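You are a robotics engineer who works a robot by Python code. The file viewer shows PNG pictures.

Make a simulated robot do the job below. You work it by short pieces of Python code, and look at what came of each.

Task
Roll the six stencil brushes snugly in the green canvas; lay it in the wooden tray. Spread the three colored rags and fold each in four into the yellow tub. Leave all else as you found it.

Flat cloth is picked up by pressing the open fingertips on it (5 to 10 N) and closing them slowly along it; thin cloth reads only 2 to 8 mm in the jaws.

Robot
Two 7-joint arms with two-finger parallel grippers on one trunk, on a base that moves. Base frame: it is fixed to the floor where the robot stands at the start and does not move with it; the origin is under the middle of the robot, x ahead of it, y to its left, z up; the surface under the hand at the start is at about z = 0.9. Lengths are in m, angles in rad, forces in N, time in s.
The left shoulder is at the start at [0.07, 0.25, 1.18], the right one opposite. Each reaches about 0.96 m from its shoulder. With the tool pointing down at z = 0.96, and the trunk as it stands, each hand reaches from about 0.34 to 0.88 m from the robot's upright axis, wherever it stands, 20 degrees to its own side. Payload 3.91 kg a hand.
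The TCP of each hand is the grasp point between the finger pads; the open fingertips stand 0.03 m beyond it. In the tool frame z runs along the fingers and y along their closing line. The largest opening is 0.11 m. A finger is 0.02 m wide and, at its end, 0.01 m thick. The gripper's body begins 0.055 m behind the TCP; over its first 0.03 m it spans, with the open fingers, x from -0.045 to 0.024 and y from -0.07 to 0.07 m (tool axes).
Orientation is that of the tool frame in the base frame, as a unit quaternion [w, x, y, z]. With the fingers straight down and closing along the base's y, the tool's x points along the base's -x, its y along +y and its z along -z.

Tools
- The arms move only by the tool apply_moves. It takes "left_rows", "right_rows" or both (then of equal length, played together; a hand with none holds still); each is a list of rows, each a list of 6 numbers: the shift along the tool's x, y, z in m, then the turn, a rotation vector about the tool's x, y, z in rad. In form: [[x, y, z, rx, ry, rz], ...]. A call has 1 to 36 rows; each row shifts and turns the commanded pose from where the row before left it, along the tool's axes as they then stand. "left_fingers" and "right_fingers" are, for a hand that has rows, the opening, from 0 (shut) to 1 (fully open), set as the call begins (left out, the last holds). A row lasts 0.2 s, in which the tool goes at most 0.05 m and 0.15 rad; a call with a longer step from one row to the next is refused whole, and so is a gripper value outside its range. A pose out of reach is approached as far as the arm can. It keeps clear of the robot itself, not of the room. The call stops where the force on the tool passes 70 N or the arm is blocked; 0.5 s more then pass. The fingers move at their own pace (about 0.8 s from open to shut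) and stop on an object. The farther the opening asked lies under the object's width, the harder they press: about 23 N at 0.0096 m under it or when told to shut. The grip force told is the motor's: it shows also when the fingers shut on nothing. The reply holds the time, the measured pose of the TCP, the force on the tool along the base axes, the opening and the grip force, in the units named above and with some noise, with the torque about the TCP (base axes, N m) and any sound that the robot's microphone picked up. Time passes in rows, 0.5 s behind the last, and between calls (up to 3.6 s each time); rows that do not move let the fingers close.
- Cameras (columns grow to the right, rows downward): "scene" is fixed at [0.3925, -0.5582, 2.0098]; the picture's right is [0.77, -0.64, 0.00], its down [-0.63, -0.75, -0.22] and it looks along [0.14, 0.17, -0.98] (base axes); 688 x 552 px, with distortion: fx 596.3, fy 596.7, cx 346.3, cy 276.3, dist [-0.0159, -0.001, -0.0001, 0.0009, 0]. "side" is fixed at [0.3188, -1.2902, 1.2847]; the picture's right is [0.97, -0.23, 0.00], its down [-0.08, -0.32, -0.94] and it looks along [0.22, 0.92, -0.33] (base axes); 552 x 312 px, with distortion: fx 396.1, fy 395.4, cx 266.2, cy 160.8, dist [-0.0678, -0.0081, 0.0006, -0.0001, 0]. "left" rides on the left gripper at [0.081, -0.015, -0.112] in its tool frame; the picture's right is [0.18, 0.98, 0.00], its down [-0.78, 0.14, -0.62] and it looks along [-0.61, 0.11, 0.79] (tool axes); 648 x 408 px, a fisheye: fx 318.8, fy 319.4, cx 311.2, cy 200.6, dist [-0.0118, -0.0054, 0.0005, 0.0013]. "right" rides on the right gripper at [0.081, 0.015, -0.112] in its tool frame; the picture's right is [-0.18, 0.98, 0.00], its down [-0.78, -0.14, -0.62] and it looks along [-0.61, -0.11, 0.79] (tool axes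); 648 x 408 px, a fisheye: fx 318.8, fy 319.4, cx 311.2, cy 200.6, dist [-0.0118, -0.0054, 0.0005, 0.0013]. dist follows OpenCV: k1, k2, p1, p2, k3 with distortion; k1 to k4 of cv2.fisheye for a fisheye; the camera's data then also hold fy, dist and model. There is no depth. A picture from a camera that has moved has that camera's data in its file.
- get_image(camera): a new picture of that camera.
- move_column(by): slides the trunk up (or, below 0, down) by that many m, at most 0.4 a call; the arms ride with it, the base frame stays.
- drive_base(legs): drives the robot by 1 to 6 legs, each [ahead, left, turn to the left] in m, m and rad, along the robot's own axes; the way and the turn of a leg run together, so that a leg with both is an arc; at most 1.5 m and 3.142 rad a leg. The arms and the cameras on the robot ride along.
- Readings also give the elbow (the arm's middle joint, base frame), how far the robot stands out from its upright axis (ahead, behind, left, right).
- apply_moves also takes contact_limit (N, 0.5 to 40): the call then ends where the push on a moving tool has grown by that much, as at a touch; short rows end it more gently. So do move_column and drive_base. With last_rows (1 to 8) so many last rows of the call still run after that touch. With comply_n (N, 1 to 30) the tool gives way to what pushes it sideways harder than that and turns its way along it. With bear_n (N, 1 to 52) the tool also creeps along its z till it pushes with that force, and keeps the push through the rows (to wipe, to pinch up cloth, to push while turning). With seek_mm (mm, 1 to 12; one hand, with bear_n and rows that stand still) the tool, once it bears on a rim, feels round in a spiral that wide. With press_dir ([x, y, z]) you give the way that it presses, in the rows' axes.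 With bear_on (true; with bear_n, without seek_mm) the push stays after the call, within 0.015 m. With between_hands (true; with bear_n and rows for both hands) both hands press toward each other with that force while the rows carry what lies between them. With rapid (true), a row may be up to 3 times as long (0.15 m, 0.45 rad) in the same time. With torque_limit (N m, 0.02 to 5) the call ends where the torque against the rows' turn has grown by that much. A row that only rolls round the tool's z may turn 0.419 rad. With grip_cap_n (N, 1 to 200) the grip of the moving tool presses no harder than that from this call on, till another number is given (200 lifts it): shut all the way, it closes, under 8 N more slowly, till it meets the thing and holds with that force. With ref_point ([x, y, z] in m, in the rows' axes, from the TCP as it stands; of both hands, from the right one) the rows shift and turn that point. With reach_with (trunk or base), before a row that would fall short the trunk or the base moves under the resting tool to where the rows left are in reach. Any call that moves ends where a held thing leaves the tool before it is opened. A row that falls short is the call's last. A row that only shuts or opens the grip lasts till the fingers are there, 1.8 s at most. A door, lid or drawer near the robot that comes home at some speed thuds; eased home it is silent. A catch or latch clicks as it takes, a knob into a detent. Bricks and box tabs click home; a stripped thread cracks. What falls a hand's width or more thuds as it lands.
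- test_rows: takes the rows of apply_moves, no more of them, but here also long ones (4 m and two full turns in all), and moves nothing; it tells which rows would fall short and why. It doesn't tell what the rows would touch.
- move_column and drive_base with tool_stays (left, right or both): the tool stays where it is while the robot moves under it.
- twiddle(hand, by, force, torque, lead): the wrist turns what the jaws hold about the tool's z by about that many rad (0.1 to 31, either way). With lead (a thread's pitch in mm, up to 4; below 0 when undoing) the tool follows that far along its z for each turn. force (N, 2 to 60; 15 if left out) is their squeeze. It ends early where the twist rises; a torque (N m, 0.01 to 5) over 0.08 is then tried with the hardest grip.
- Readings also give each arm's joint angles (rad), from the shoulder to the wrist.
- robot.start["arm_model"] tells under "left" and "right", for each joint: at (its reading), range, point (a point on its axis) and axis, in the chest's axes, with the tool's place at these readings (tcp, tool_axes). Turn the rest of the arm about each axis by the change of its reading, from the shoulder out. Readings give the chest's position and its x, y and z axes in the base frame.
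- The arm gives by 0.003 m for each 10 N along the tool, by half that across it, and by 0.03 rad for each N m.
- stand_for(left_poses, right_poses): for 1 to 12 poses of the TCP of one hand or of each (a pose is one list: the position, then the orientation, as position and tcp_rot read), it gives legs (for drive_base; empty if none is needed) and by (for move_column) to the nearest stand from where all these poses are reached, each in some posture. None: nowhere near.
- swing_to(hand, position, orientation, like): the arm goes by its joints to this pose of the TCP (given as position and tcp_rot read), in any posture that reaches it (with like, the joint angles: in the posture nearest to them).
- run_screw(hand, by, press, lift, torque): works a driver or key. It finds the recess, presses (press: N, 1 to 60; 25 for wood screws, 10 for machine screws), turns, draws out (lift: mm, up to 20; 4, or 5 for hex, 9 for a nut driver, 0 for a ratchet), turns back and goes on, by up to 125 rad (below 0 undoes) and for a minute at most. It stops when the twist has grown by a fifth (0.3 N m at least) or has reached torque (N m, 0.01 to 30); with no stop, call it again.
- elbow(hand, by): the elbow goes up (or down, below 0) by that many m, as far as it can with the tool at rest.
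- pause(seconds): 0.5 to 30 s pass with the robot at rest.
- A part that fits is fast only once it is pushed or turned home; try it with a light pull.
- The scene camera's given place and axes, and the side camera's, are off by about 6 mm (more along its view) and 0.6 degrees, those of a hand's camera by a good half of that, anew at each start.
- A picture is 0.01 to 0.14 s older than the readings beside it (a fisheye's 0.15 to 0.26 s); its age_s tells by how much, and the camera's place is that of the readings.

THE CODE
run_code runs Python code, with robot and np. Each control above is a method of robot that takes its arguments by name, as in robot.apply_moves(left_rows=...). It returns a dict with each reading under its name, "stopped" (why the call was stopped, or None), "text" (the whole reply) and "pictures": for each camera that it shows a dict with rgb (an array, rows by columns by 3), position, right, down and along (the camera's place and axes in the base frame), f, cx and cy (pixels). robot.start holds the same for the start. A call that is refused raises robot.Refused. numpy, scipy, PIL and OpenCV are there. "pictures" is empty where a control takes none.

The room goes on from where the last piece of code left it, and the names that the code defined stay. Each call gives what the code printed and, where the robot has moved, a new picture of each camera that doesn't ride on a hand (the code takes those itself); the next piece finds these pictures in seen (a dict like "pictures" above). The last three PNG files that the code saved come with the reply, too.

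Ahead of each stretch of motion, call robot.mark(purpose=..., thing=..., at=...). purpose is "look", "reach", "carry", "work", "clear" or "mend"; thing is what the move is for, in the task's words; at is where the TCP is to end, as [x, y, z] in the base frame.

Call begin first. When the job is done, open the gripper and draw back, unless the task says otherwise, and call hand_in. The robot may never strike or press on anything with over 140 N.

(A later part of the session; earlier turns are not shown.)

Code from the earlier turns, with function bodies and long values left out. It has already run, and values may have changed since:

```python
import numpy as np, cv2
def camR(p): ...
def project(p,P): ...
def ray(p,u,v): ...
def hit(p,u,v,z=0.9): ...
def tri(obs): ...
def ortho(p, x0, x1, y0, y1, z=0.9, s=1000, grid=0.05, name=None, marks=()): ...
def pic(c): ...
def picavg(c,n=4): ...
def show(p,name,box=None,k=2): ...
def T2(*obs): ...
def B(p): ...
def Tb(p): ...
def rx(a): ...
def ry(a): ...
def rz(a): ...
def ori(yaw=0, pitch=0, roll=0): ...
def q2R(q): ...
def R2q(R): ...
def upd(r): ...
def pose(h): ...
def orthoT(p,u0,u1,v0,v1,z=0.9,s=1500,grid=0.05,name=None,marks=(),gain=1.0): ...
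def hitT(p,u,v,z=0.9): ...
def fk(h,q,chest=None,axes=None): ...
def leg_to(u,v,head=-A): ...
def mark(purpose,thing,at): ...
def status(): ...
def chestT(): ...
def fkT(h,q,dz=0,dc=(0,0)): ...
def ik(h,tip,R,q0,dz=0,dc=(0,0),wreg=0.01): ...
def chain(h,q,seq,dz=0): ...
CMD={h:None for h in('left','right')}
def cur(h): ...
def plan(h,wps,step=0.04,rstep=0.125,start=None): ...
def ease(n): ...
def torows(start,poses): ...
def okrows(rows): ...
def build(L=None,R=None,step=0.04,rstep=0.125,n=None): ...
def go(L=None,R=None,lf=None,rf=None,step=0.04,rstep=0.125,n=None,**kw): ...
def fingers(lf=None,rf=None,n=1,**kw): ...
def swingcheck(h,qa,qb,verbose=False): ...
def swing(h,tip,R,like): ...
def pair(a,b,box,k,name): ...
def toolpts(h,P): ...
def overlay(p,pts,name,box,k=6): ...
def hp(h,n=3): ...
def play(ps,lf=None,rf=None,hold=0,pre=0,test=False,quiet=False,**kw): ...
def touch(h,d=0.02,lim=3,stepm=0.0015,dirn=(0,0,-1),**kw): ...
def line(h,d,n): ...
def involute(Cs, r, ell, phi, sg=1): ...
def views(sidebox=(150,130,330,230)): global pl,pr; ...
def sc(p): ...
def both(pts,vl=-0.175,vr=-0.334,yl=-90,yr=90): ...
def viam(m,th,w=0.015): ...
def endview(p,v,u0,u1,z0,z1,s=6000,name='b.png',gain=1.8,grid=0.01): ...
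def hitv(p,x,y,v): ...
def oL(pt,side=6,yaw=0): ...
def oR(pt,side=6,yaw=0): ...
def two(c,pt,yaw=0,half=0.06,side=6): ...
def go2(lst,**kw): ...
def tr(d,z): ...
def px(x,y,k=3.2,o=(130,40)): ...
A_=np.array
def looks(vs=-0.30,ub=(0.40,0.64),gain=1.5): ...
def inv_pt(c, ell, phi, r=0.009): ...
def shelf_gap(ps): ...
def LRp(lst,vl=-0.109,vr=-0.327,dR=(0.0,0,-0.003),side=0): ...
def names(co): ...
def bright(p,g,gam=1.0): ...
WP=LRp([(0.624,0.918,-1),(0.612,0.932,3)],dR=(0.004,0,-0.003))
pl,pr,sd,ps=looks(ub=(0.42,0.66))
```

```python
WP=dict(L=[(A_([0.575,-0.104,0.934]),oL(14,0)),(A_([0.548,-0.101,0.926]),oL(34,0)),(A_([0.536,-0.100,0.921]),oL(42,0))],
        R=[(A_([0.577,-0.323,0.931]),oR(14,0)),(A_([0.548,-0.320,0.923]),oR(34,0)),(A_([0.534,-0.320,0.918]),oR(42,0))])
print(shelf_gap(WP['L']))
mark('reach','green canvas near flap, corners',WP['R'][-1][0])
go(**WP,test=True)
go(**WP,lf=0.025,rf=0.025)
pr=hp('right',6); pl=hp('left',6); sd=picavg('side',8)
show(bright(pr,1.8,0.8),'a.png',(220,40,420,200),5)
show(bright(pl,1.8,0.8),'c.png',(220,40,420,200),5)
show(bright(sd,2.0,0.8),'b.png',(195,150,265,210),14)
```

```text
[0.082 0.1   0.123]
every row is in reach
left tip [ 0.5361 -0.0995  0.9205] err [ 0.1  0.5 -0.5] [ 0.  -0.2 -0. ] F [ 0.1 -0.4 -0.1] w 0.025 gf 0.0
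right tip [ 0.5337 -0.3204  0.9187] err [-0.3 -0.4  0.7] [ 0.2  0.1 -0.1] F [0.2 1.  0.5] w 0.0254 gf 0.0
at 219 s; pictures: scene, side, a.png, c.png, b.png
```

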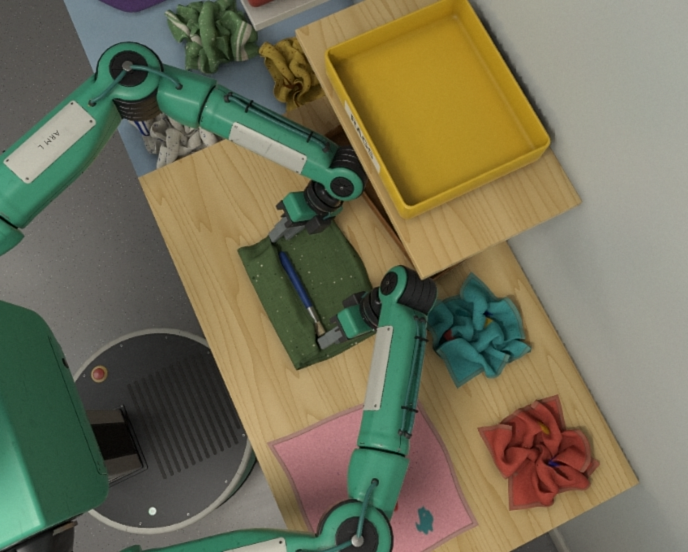

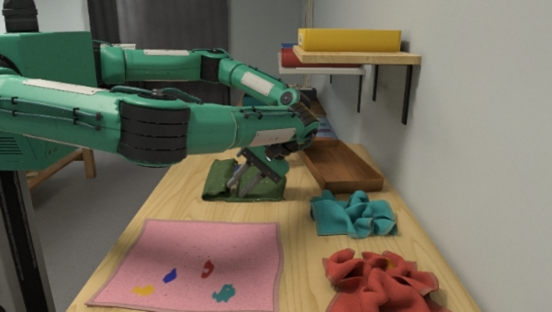

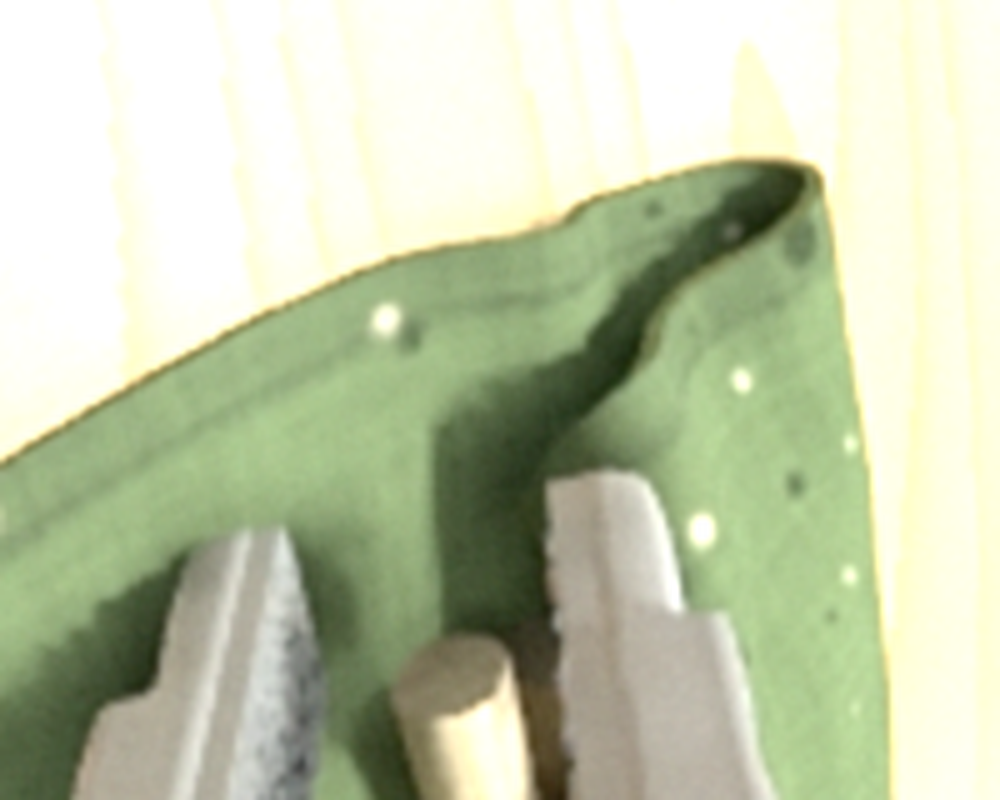

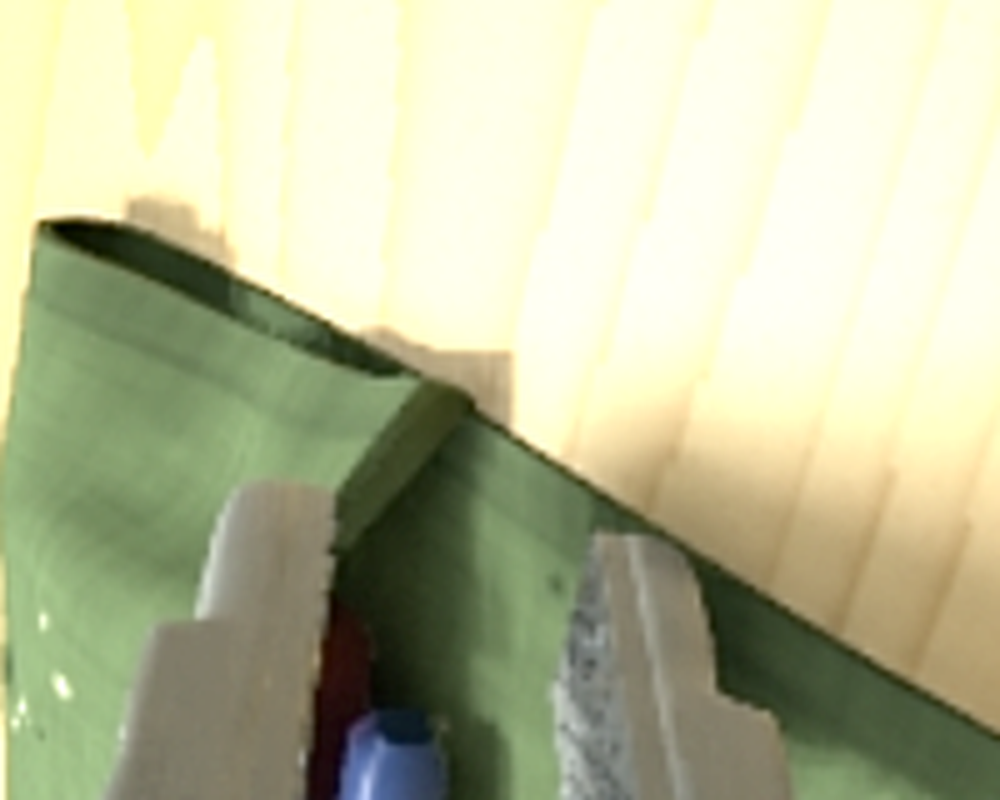

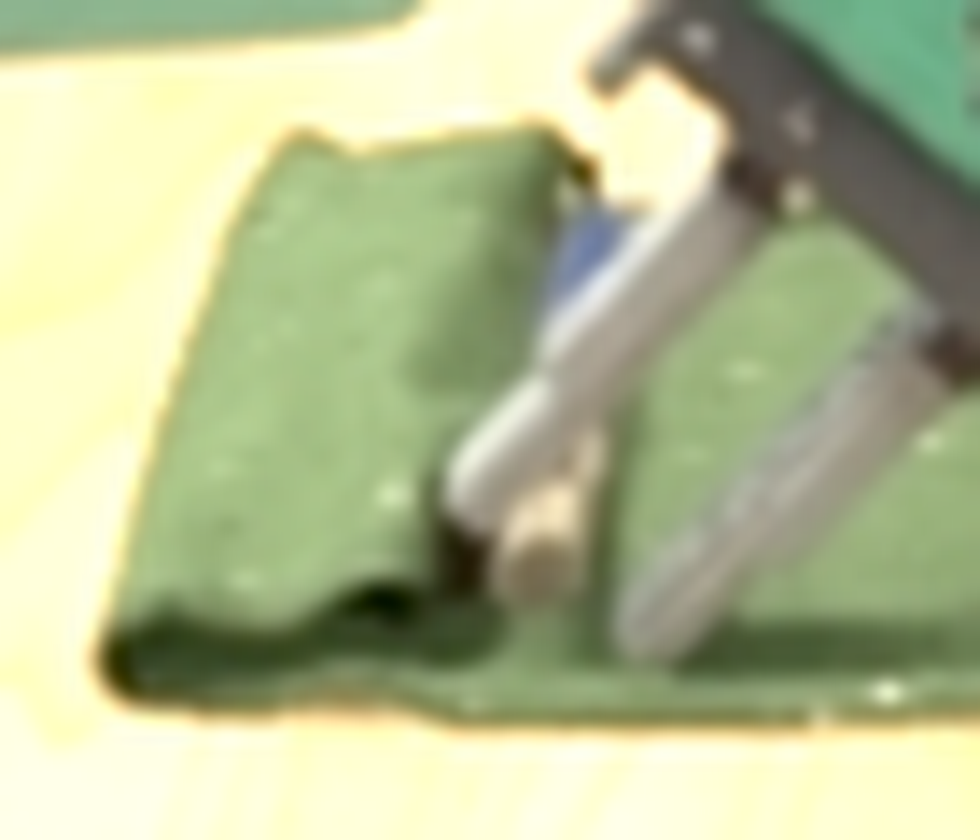

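```python
ps=sc(picavg('scene',4))
orthoT(ps,0.44,0.58,-0.36,-0.06,0.915,4000,0.01,'c.png',gain=1.8)
for v in (-0.084,-0.088,-0.092): print('L hem',np.round(hitv(pl,314,120,v),4),'L bend',np.round(hitv(pl,304.5,115.5,v),4))
for v in (-0.324,-0.328,-0.332): print('R hem',np.round(hitv(pr,329,134,v),4),'R bend',np.round(hitv(pr,348,112,v),4), np.round(hitv(sd,195+430/14,150+605/14,v),4))
print('red left end',np.round(hitv(pl,288,165,-0.12),4),'blue',np.round(hitv(pl,301,186,-0.129),4))
```

```text
L hem [ 0.5258 -0.084   0.9106] L bend [ 0.5192 -0.084   0.9109]
L hem [ 0.5201 -0.088   0.9028] L bend [ 0.5131 -0.088   0.9033]
L hem [ 0.5143 -0.092   0.8951] L bend [ 0.5069 -0.092   0.8956]
R hem [ 0.5154 -0.324   0.9169] R bend [ 0.4879 -0.324   0.9063] [ 0.5231 -0.324   0.9084]
R hem [ 0.5207 -0.328   0.923 ] R bend [ 0.4946 -0.328   0.9129] [ 0.5236 -0.328   0.9102]
R hem [ 0.5259 -0.332   0.929 ] R bend [ 0.5013 -0.332   0.9195] [ 0.5241 -0.332   0.912 ]
red left end [ 0.5125 -0.12    0.9095] blue [ 0.5245 -0.129   0.9084]
at 219 s; pictures: c.png
```

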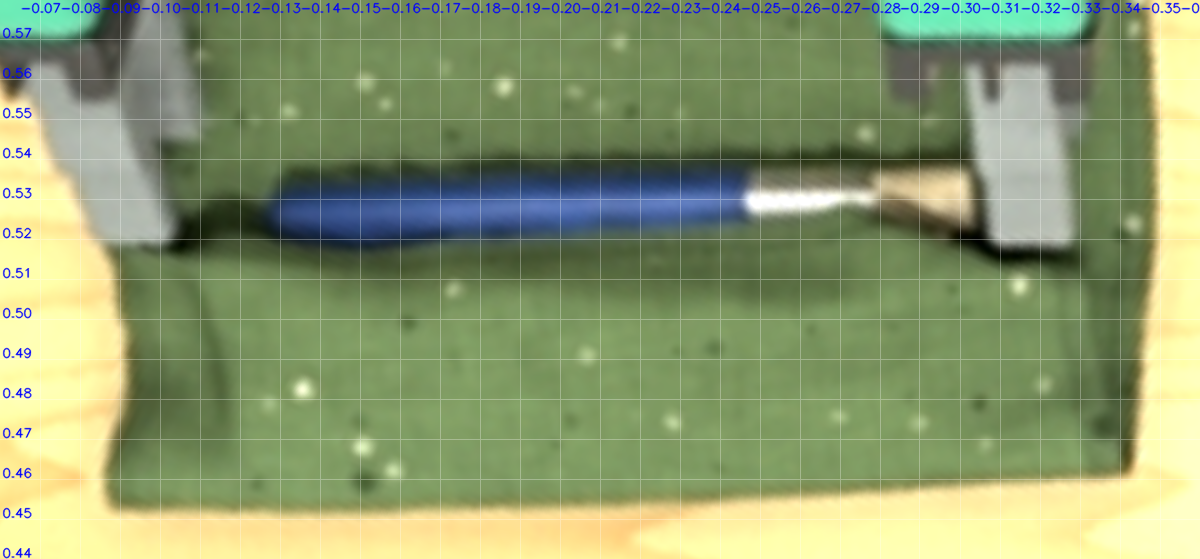

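```python
WP=dict(L=[(A_([0.526,-0.099,0.9203]),oL(42,0)),(A_([0.498,-0.099,0.9205]),oL(42,0))],
        R=[(A_([0.524,-0.319,0.9176]),oR(42,0)),(A_([0.493,-0.319,0.9180]),oR(42,0))])
mark('reach','green canvas near flap, corners',WP['R'][-1][0])
go(**WP,lf=0.03,rf=0.03,step=0.008)
pr=hp('right',6); pl=hp('left',6); sd=picavg('side',8)
show(bright(pr,1.8,0.8),'a.png',(220,60,420,220),5)
show(bright(pl,1.8,0.8),'c.png',(220,60,420,220),5)
show(bright(sd,2.0,0.8),'b.png',(195,150,265,210),14)
```

```text
left tip [ 0.4979 -0.0992  0.9212] err [-0.1 -0.2  0.7] [ 0.  -0.2 -0. ] F [ 0.4 -0.6  0.6] w 0.0299 gf 0.0
right tip [ 0.4938 -0.3188  0.919 ] err [0.8 0.2 1. ] [ 0.  -0.1  0.2] F [1.5 1.1 4.7] w 0.0301 gf 0.1
at 221 s; pictures: scene, side, a.png, c.png, b.png
```

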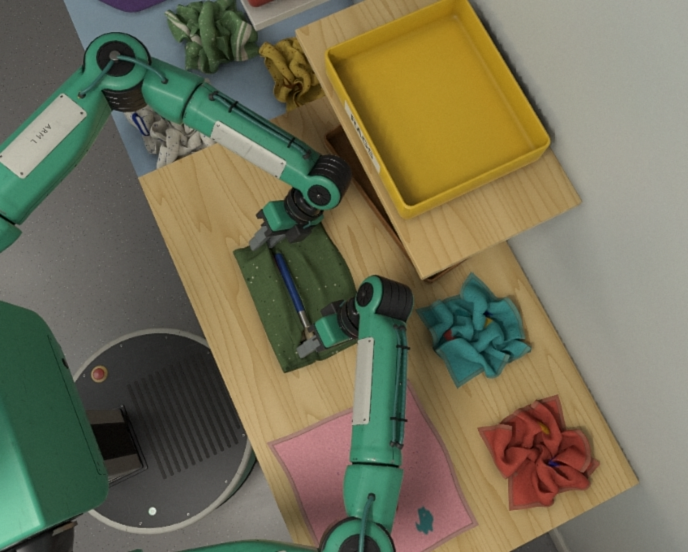

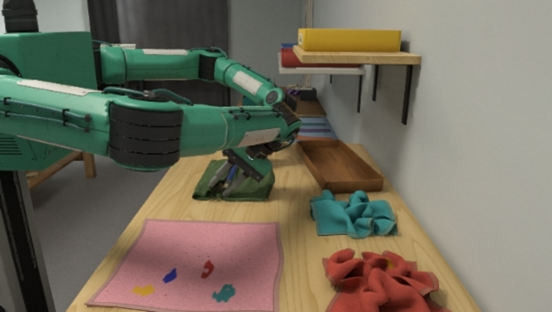

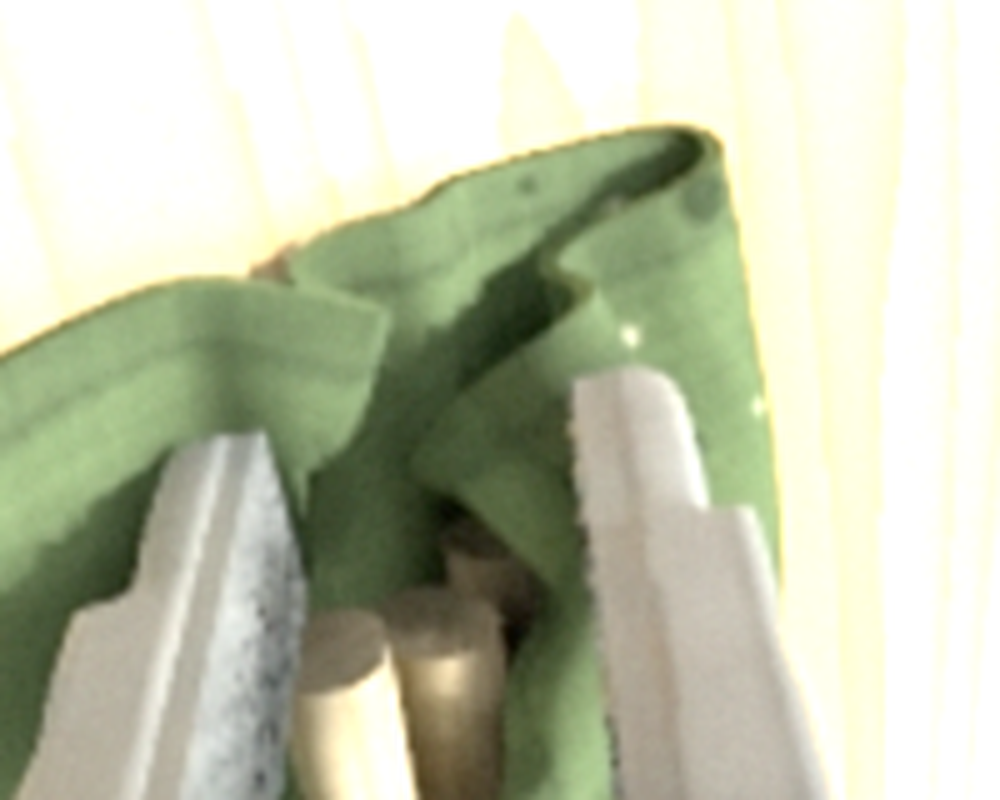

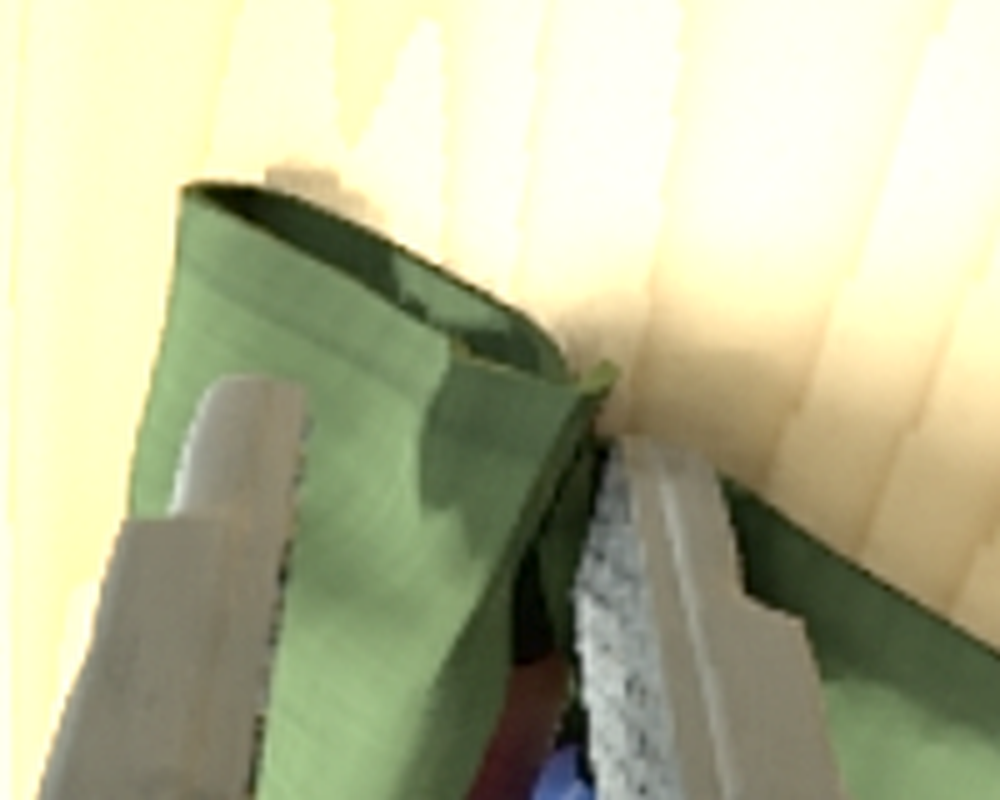

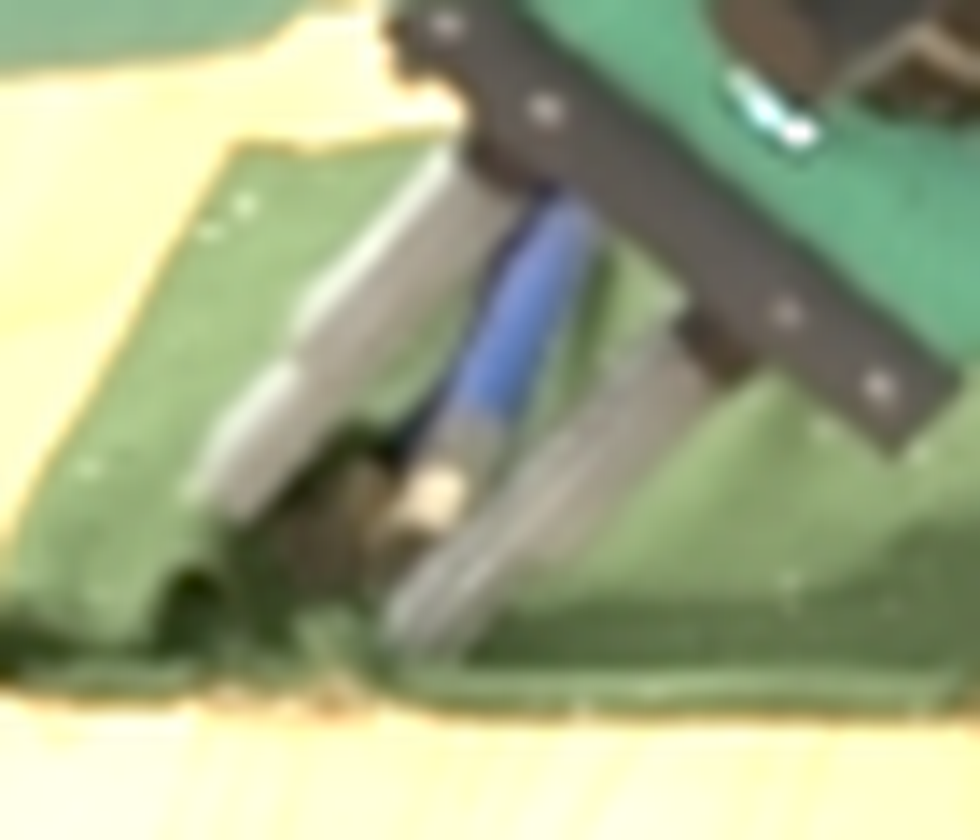

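```python
ps=sc(picavg('scene',4))
orthoT(ps,0.40,0.68,-0.38,-0.04,0.915,3200,0.02,'c.png',gain=1.6)
sd=picavg('side',10)
endview(sd,-0.33,0.41,0.61,0.885,0.99,s=6000,name='b.png')
```

```text
at 221 s; pictures: c.png, b.png
```

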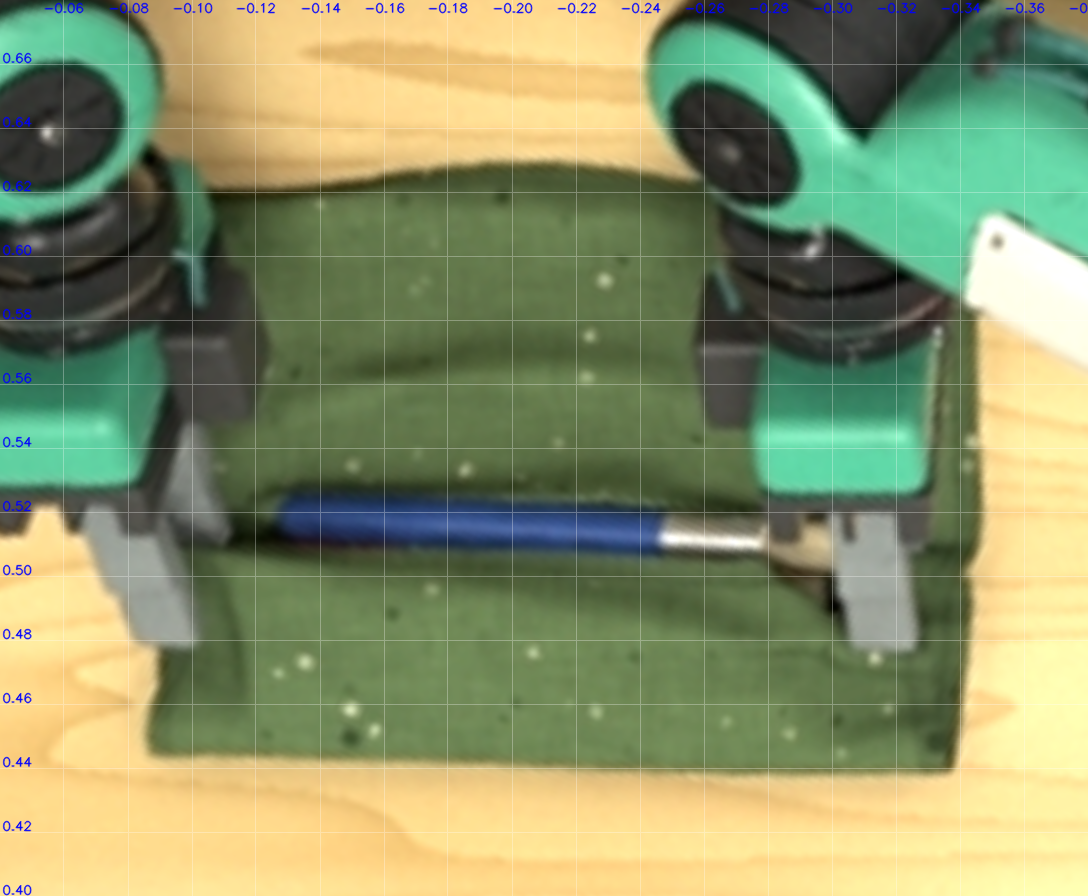

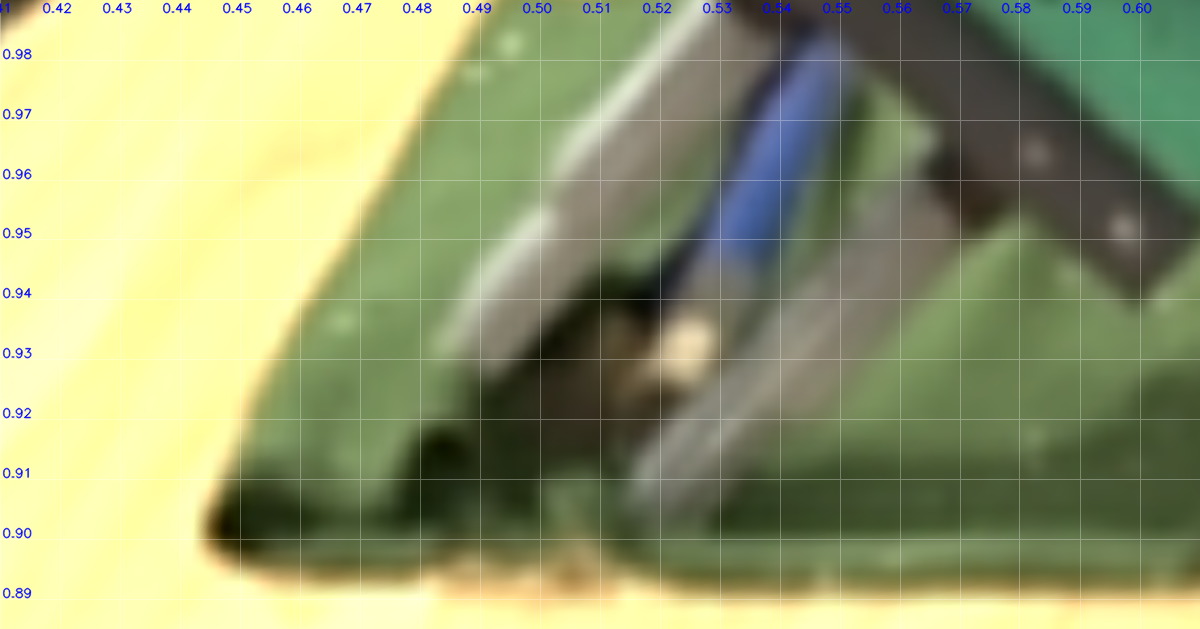

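```python
mark('mend','green canvas base layer, drawn flat',(0.523,-0.319,0.918))
go(L=[(A_([0.496,-0.099,0.9225]),oL(42,0))],R=[(A_([0.523,-0.320,0.9180]),oR(42,0))],lf=0,n=6,grip_cap_n=14,hold=1)
go(L=[(A_([0.492,-0.098,0.945]),oL(30,0))],R=[(A_([0.524,-0.320,0.9235]),oR(42,0))],n=3,rf=0.034)
pr=hp('right',6); pl=hp('left',6); sd=picavg('side',8)
from PIL import Image
Image.fromarray(cv2.resize(np.hstack([bright(pl,1.8,0.8)['rgb'][50:230,220:420],bright(pr,1.8,0.8)['rgb'][50:230,220:420]]),None,fx=3.6,fy=3.6,interpolation=cv2.INTER_CUBIC)).save('a.png')
endview(sd,-0.33,0.41,0.61,0.885,0.99,s=6000,name='b.png')
ps=sc(picavg('scene',4))
orthoT(ps,0.40,0.68,-0.38,-0.04,0.915,3200,0.02,'c.png',gain=1.6)
```

```text
left tip [ 0.496  -0.0999  0.922 ] err [-0.  -0.9 -0.5] [-0.   0.4  0. ] F [ 0.2 -0.3 -0.1] w 0.0027 gf 13.6
right tip [ 0.522  -0.3198  0.9187] err [-1.   0.2  0.7] [0.  0.3 0.2] F [-2.1  0.8  8.4] w 0.029 gf 0.1
left tip [ 0.4922 -0.0976  0.945 ] err [ 0.2  0.4 -0. ] [-0.   0.2  0. ] F [-0.1 -0.3 -0.1] w 0.0027 gf 14.3
right tip [ 0.5251 -0.32    0.9204] err [ 1.1  0.  -3.1] [-0.2  0.  -0.3] F [-0.   1.3  0.7] w 0.0339 gf 0.0
at 224 s; pictures: scene, side, a.png, b.png, c.png
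```

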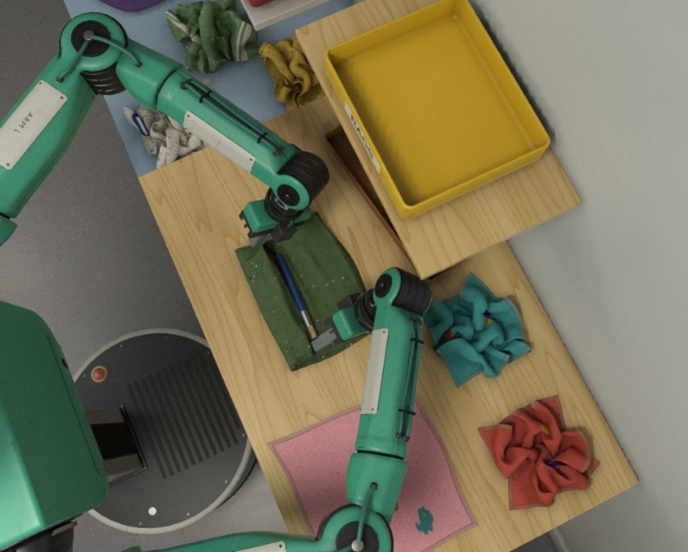

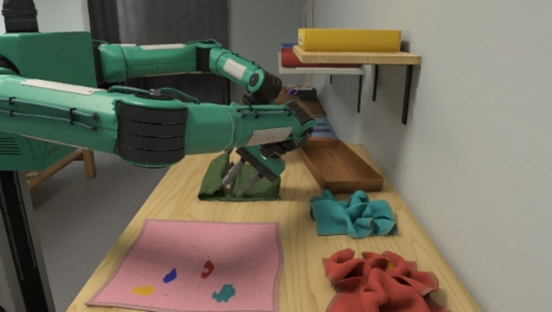

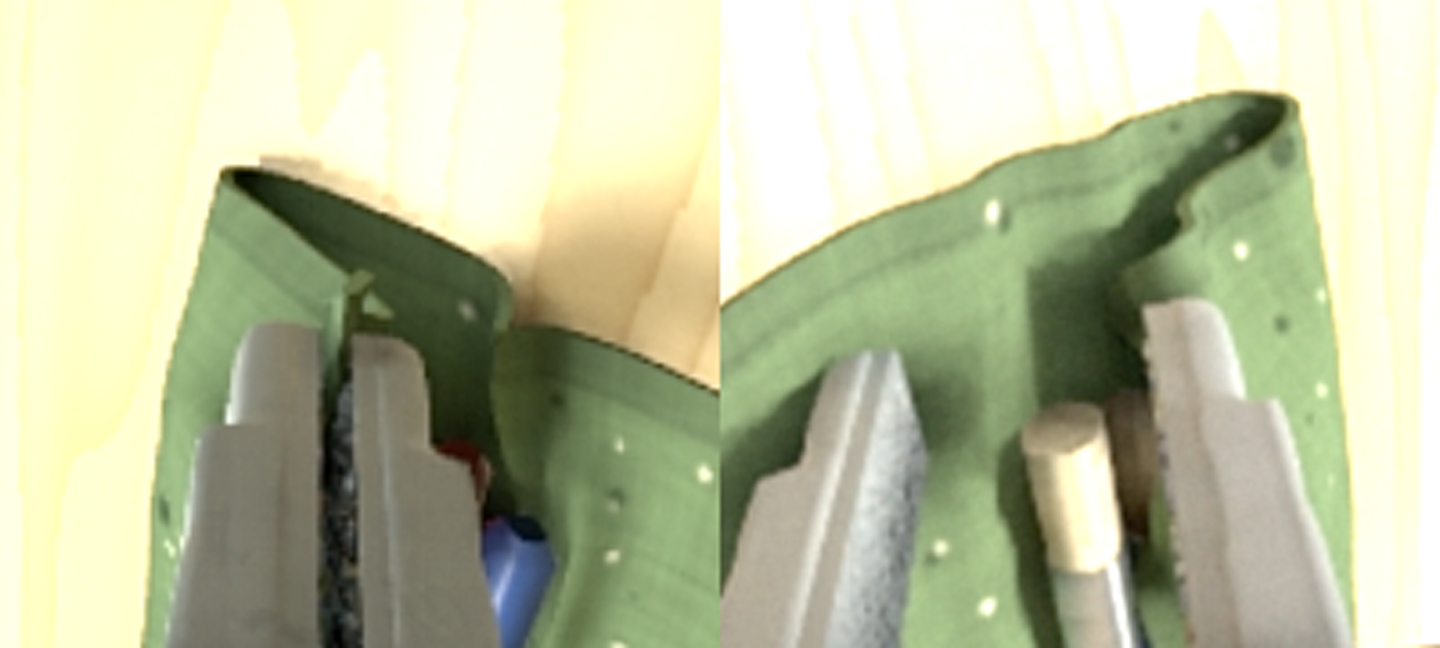

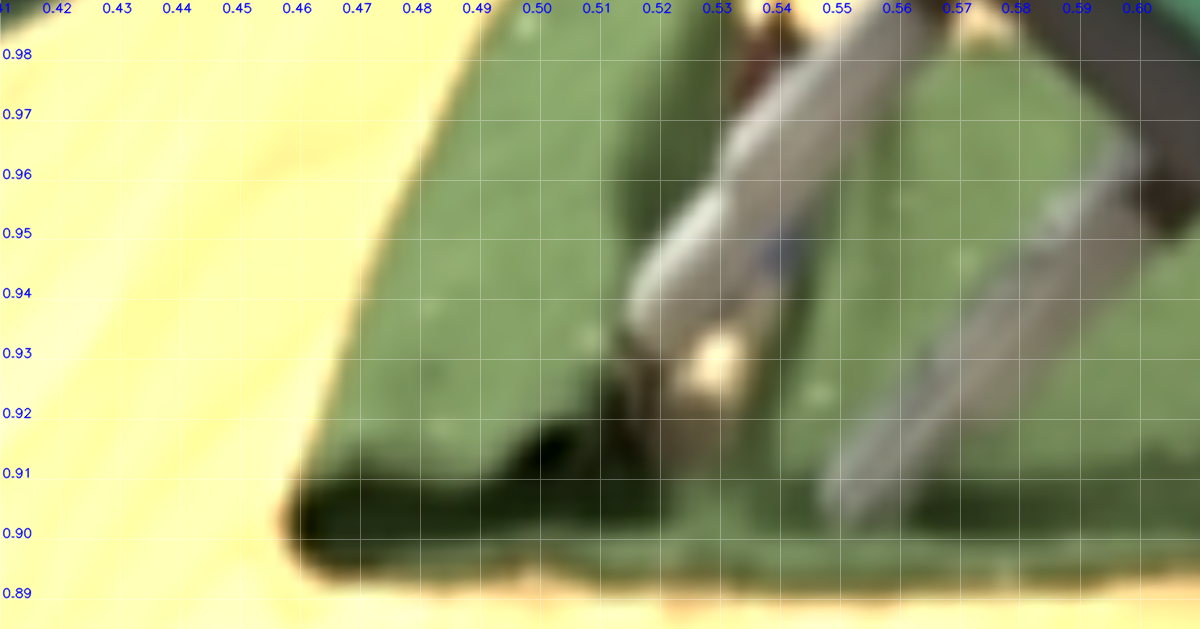

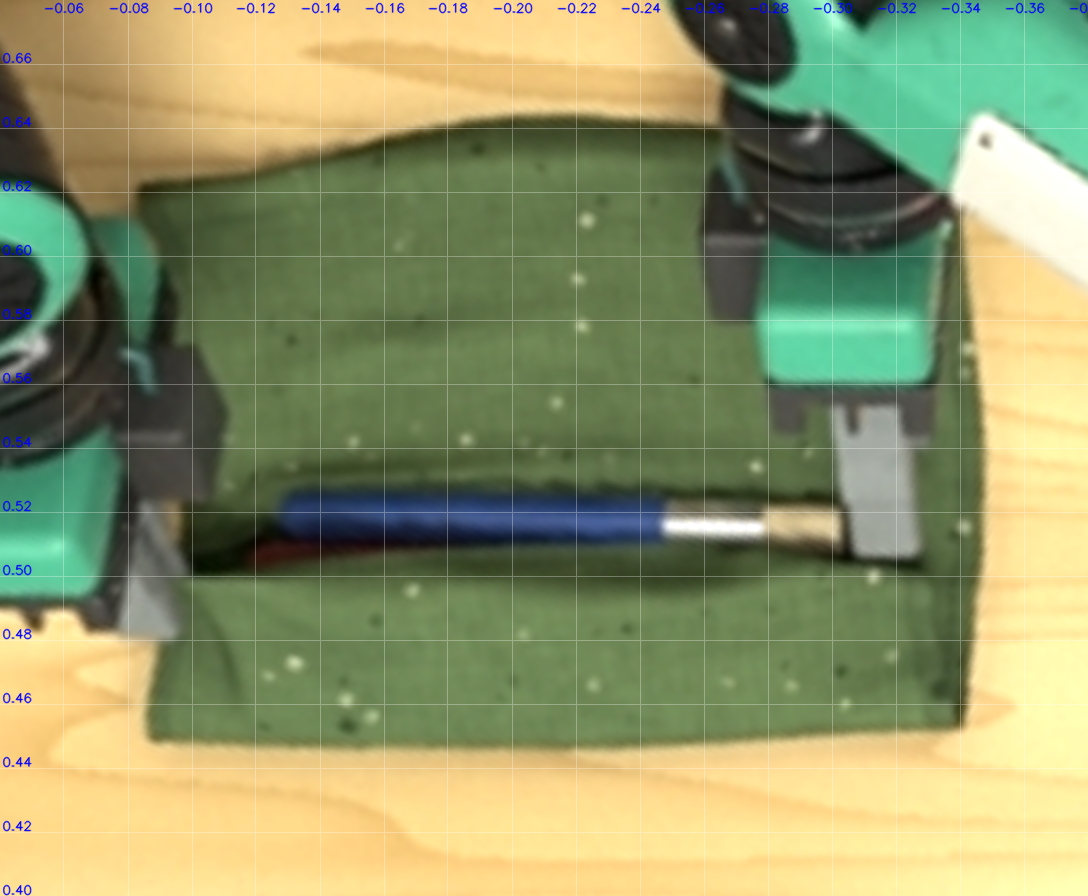

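```python
CMD['right']=None
mark('reach','green canvas near flap, right corner',(0.484,-0.319,0.9235))
go(R=[(A_([0.515,-0.319,0.9237]),oR(42,0)),(A_([0.483,-0.319,0.9237]),oR(42,0))],step=0.009)
def looks2(vs=-0.33,ub=(0.41,0.61),box=(50,230,220,420)):
    pr=hp('right',6); pl=hp('left',6); sd=picavg('side',8)
    y0,y1,x0,x1=box
    Image.fromarray(cv2.resize(np.hstack([bright(pl,1.8,0.8)['rgb'][y0:y1,x0:x1],bright(pr,1.8,0.8)['rgb'][y0:y1,x0:x1]]),None,fx=720/(x1-x0),fy=720/(x1-x0),interpolation=cv2.INTER_CUBIC)).save('a.png')
    endview(sd,vs,ub[0],ub[1],0.885,0.99,s=6000,name='b.png')
    ps=sc(picavg('scene',4))
    orthoT(ps,ub[0]-0.03,ub[1]+0.06,-0.38,-0.04,0.915,3200,0.02,'c.png',gain=1.6)
    return pl,pr,sd,ps
pl,pr,sd,ps=looks2()
```

```text
right tip [ 0.4824 -0.3195  0.9246] err [-0.6 -0.5  0.9] [-0.3 -0.1  0.2] F [-0.1  1.2  0.4] w 0.0339 gf 0.0
at 226 s; pictures: scene, side, a.png, b.png, c.png
```

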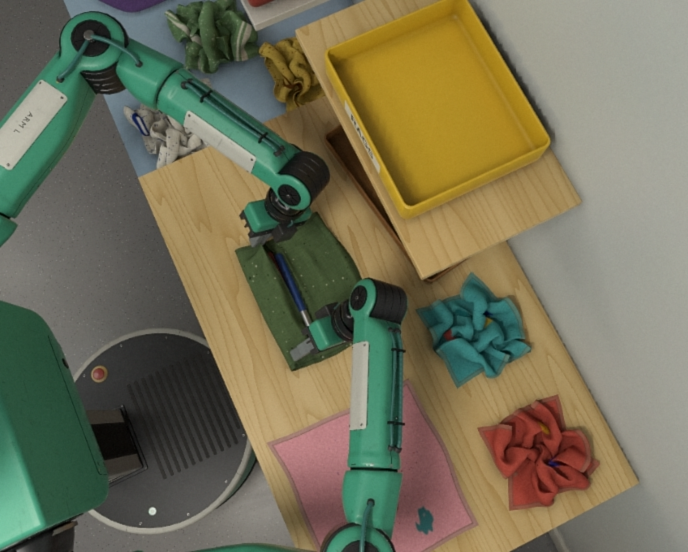

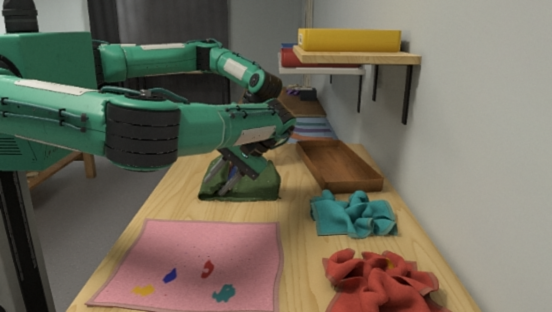

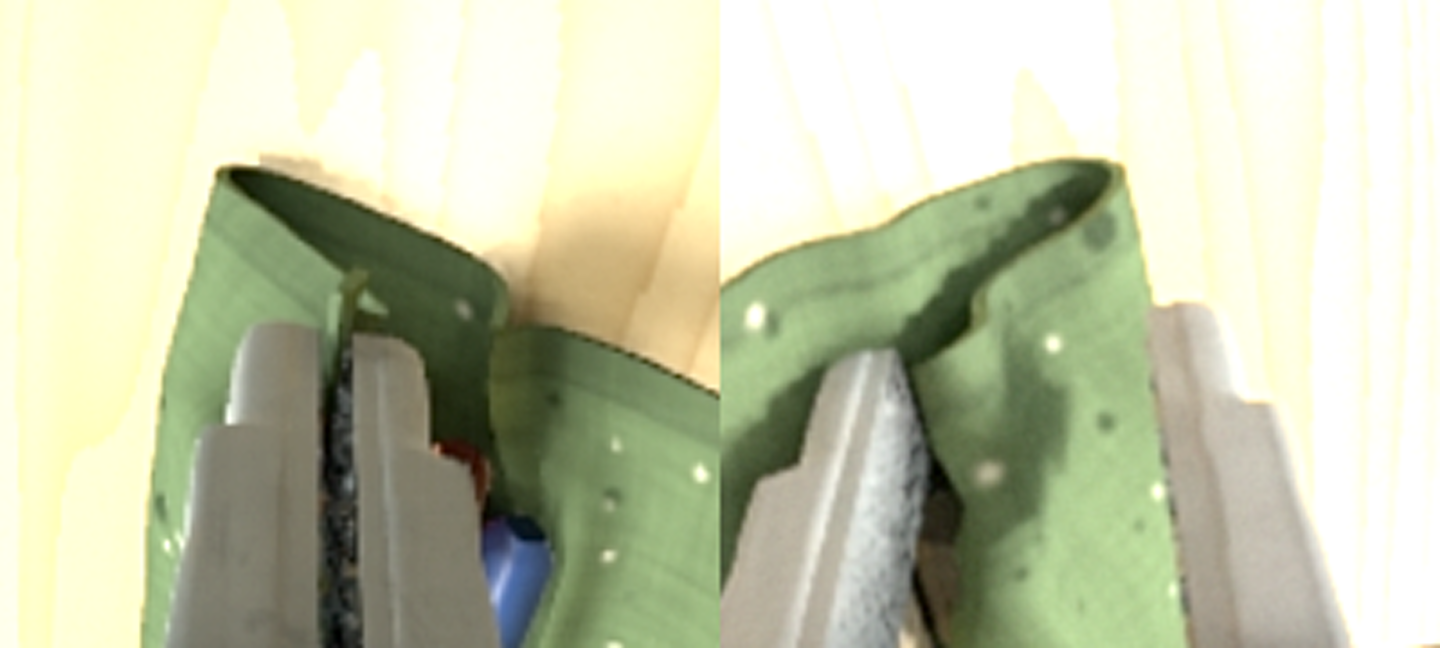

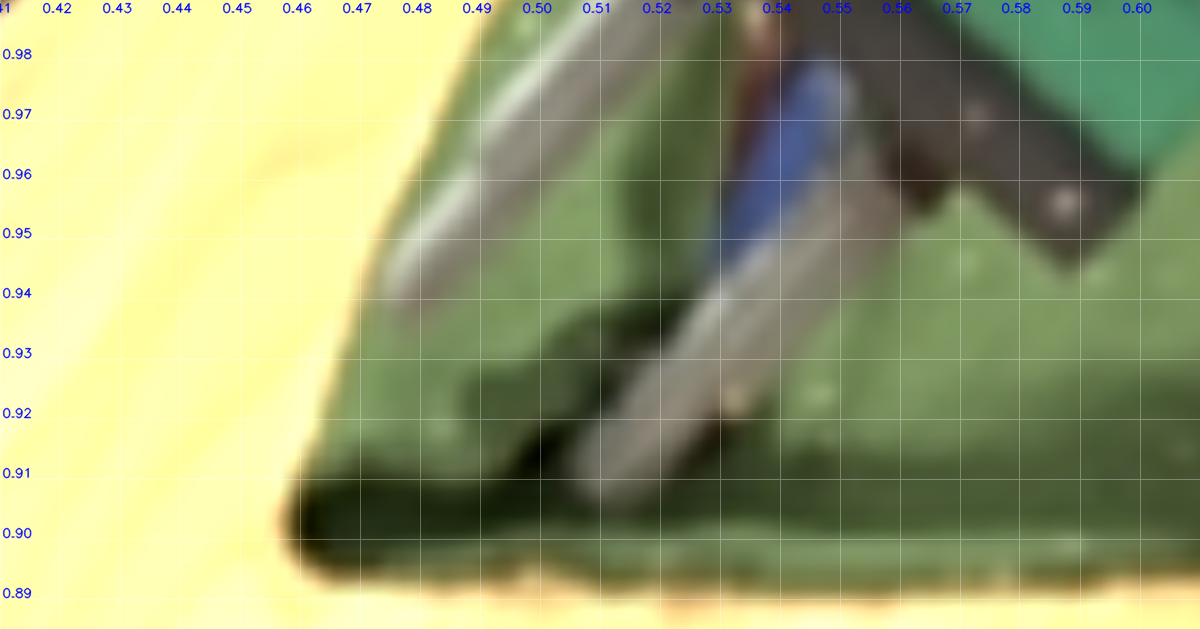

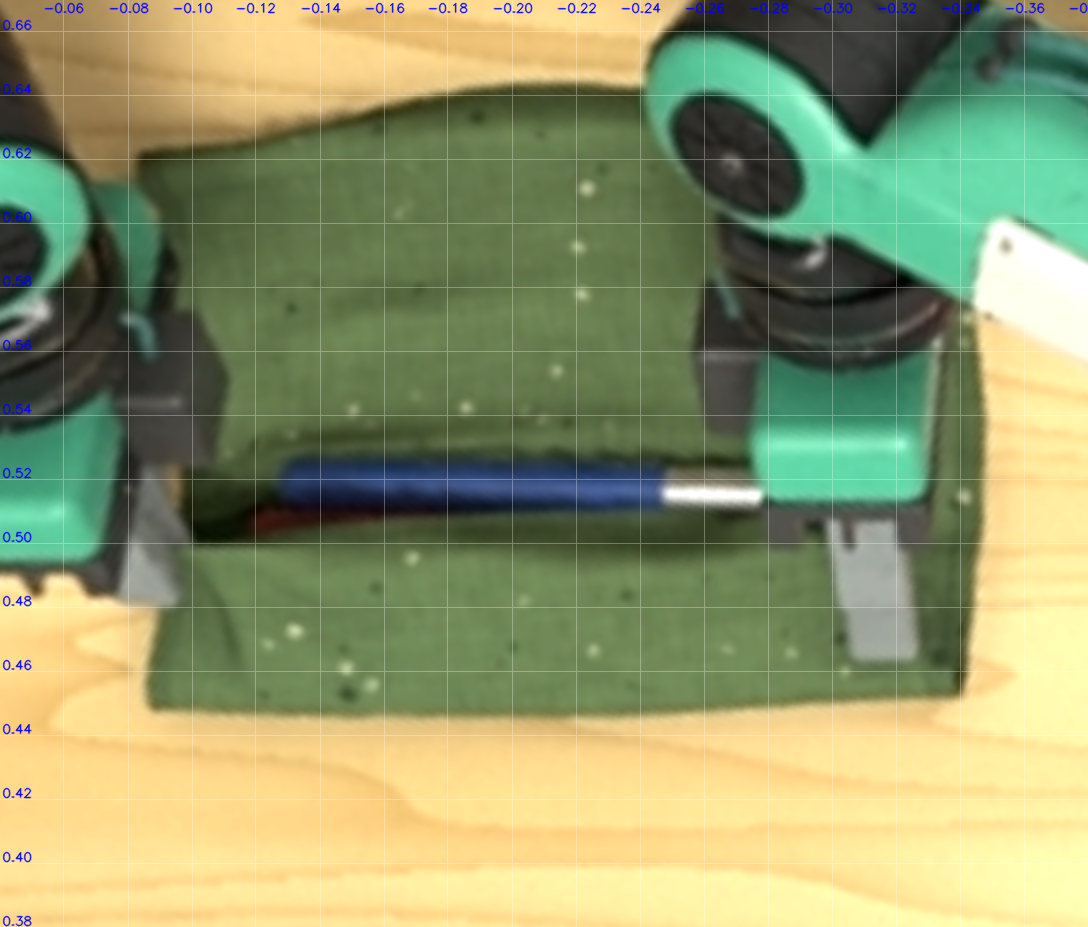

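```python
go(R=[(A_([0.488,-0.319,0.9175]),oR(42,0))],rf=0,n=5,grip_cap_n=14,hold=1)
mark('work','green canvas near flap, turned back',(0.432,-0.319,0.953))
go(L=[(A_([0.483,-0.098,0.949]),oL(24,0)),(A_([0.468,-0.098,0.955]),oL(14,0)),(A_([0.447,-0.098,0.959]),oL(2,0)),(A_([0.428,-0.098,0.955]),oL(-8,0))],
   R=[(A_([0.486,-0.320,0.938]),oR(30,0)),(A_([0.472,-0.321,0.951]),oR(16,0)),(A_([0.451,-0.322,0.956]),oR(2,0)),(A_([0.432,-0.322,0.952]),oR(-8,0))],step=0.012)
pl,pr,sd,ps=looks2(vs=-0.30,box=(50,250,190,450))
```

```text
right tip [ 0.4881 -0.3188  0.9167] err [ 0.1  0.2 -0.8] [-0.   0.1 -0. ] F [-0.1  1.1  0.6] w 0.0026 gf 14.4
left tip [ 0.4279 -0.0978  0.9549] err [-0.1  0.2 -0.1] [ 0.1 -0.3  0.2] F [-0.1 -0.2  0.2] w 0.0027 gf 14.0
right tip [ 0.4314 -0.3217  0.9523] err [-0.6  0.3  0.3] [0.3 0.1 0. ] F [-0.2 -0.3  0. ] w 0.0026 gf 13.8
at 229 s; pictures: scene, side, a.png, b.png, c.png
```

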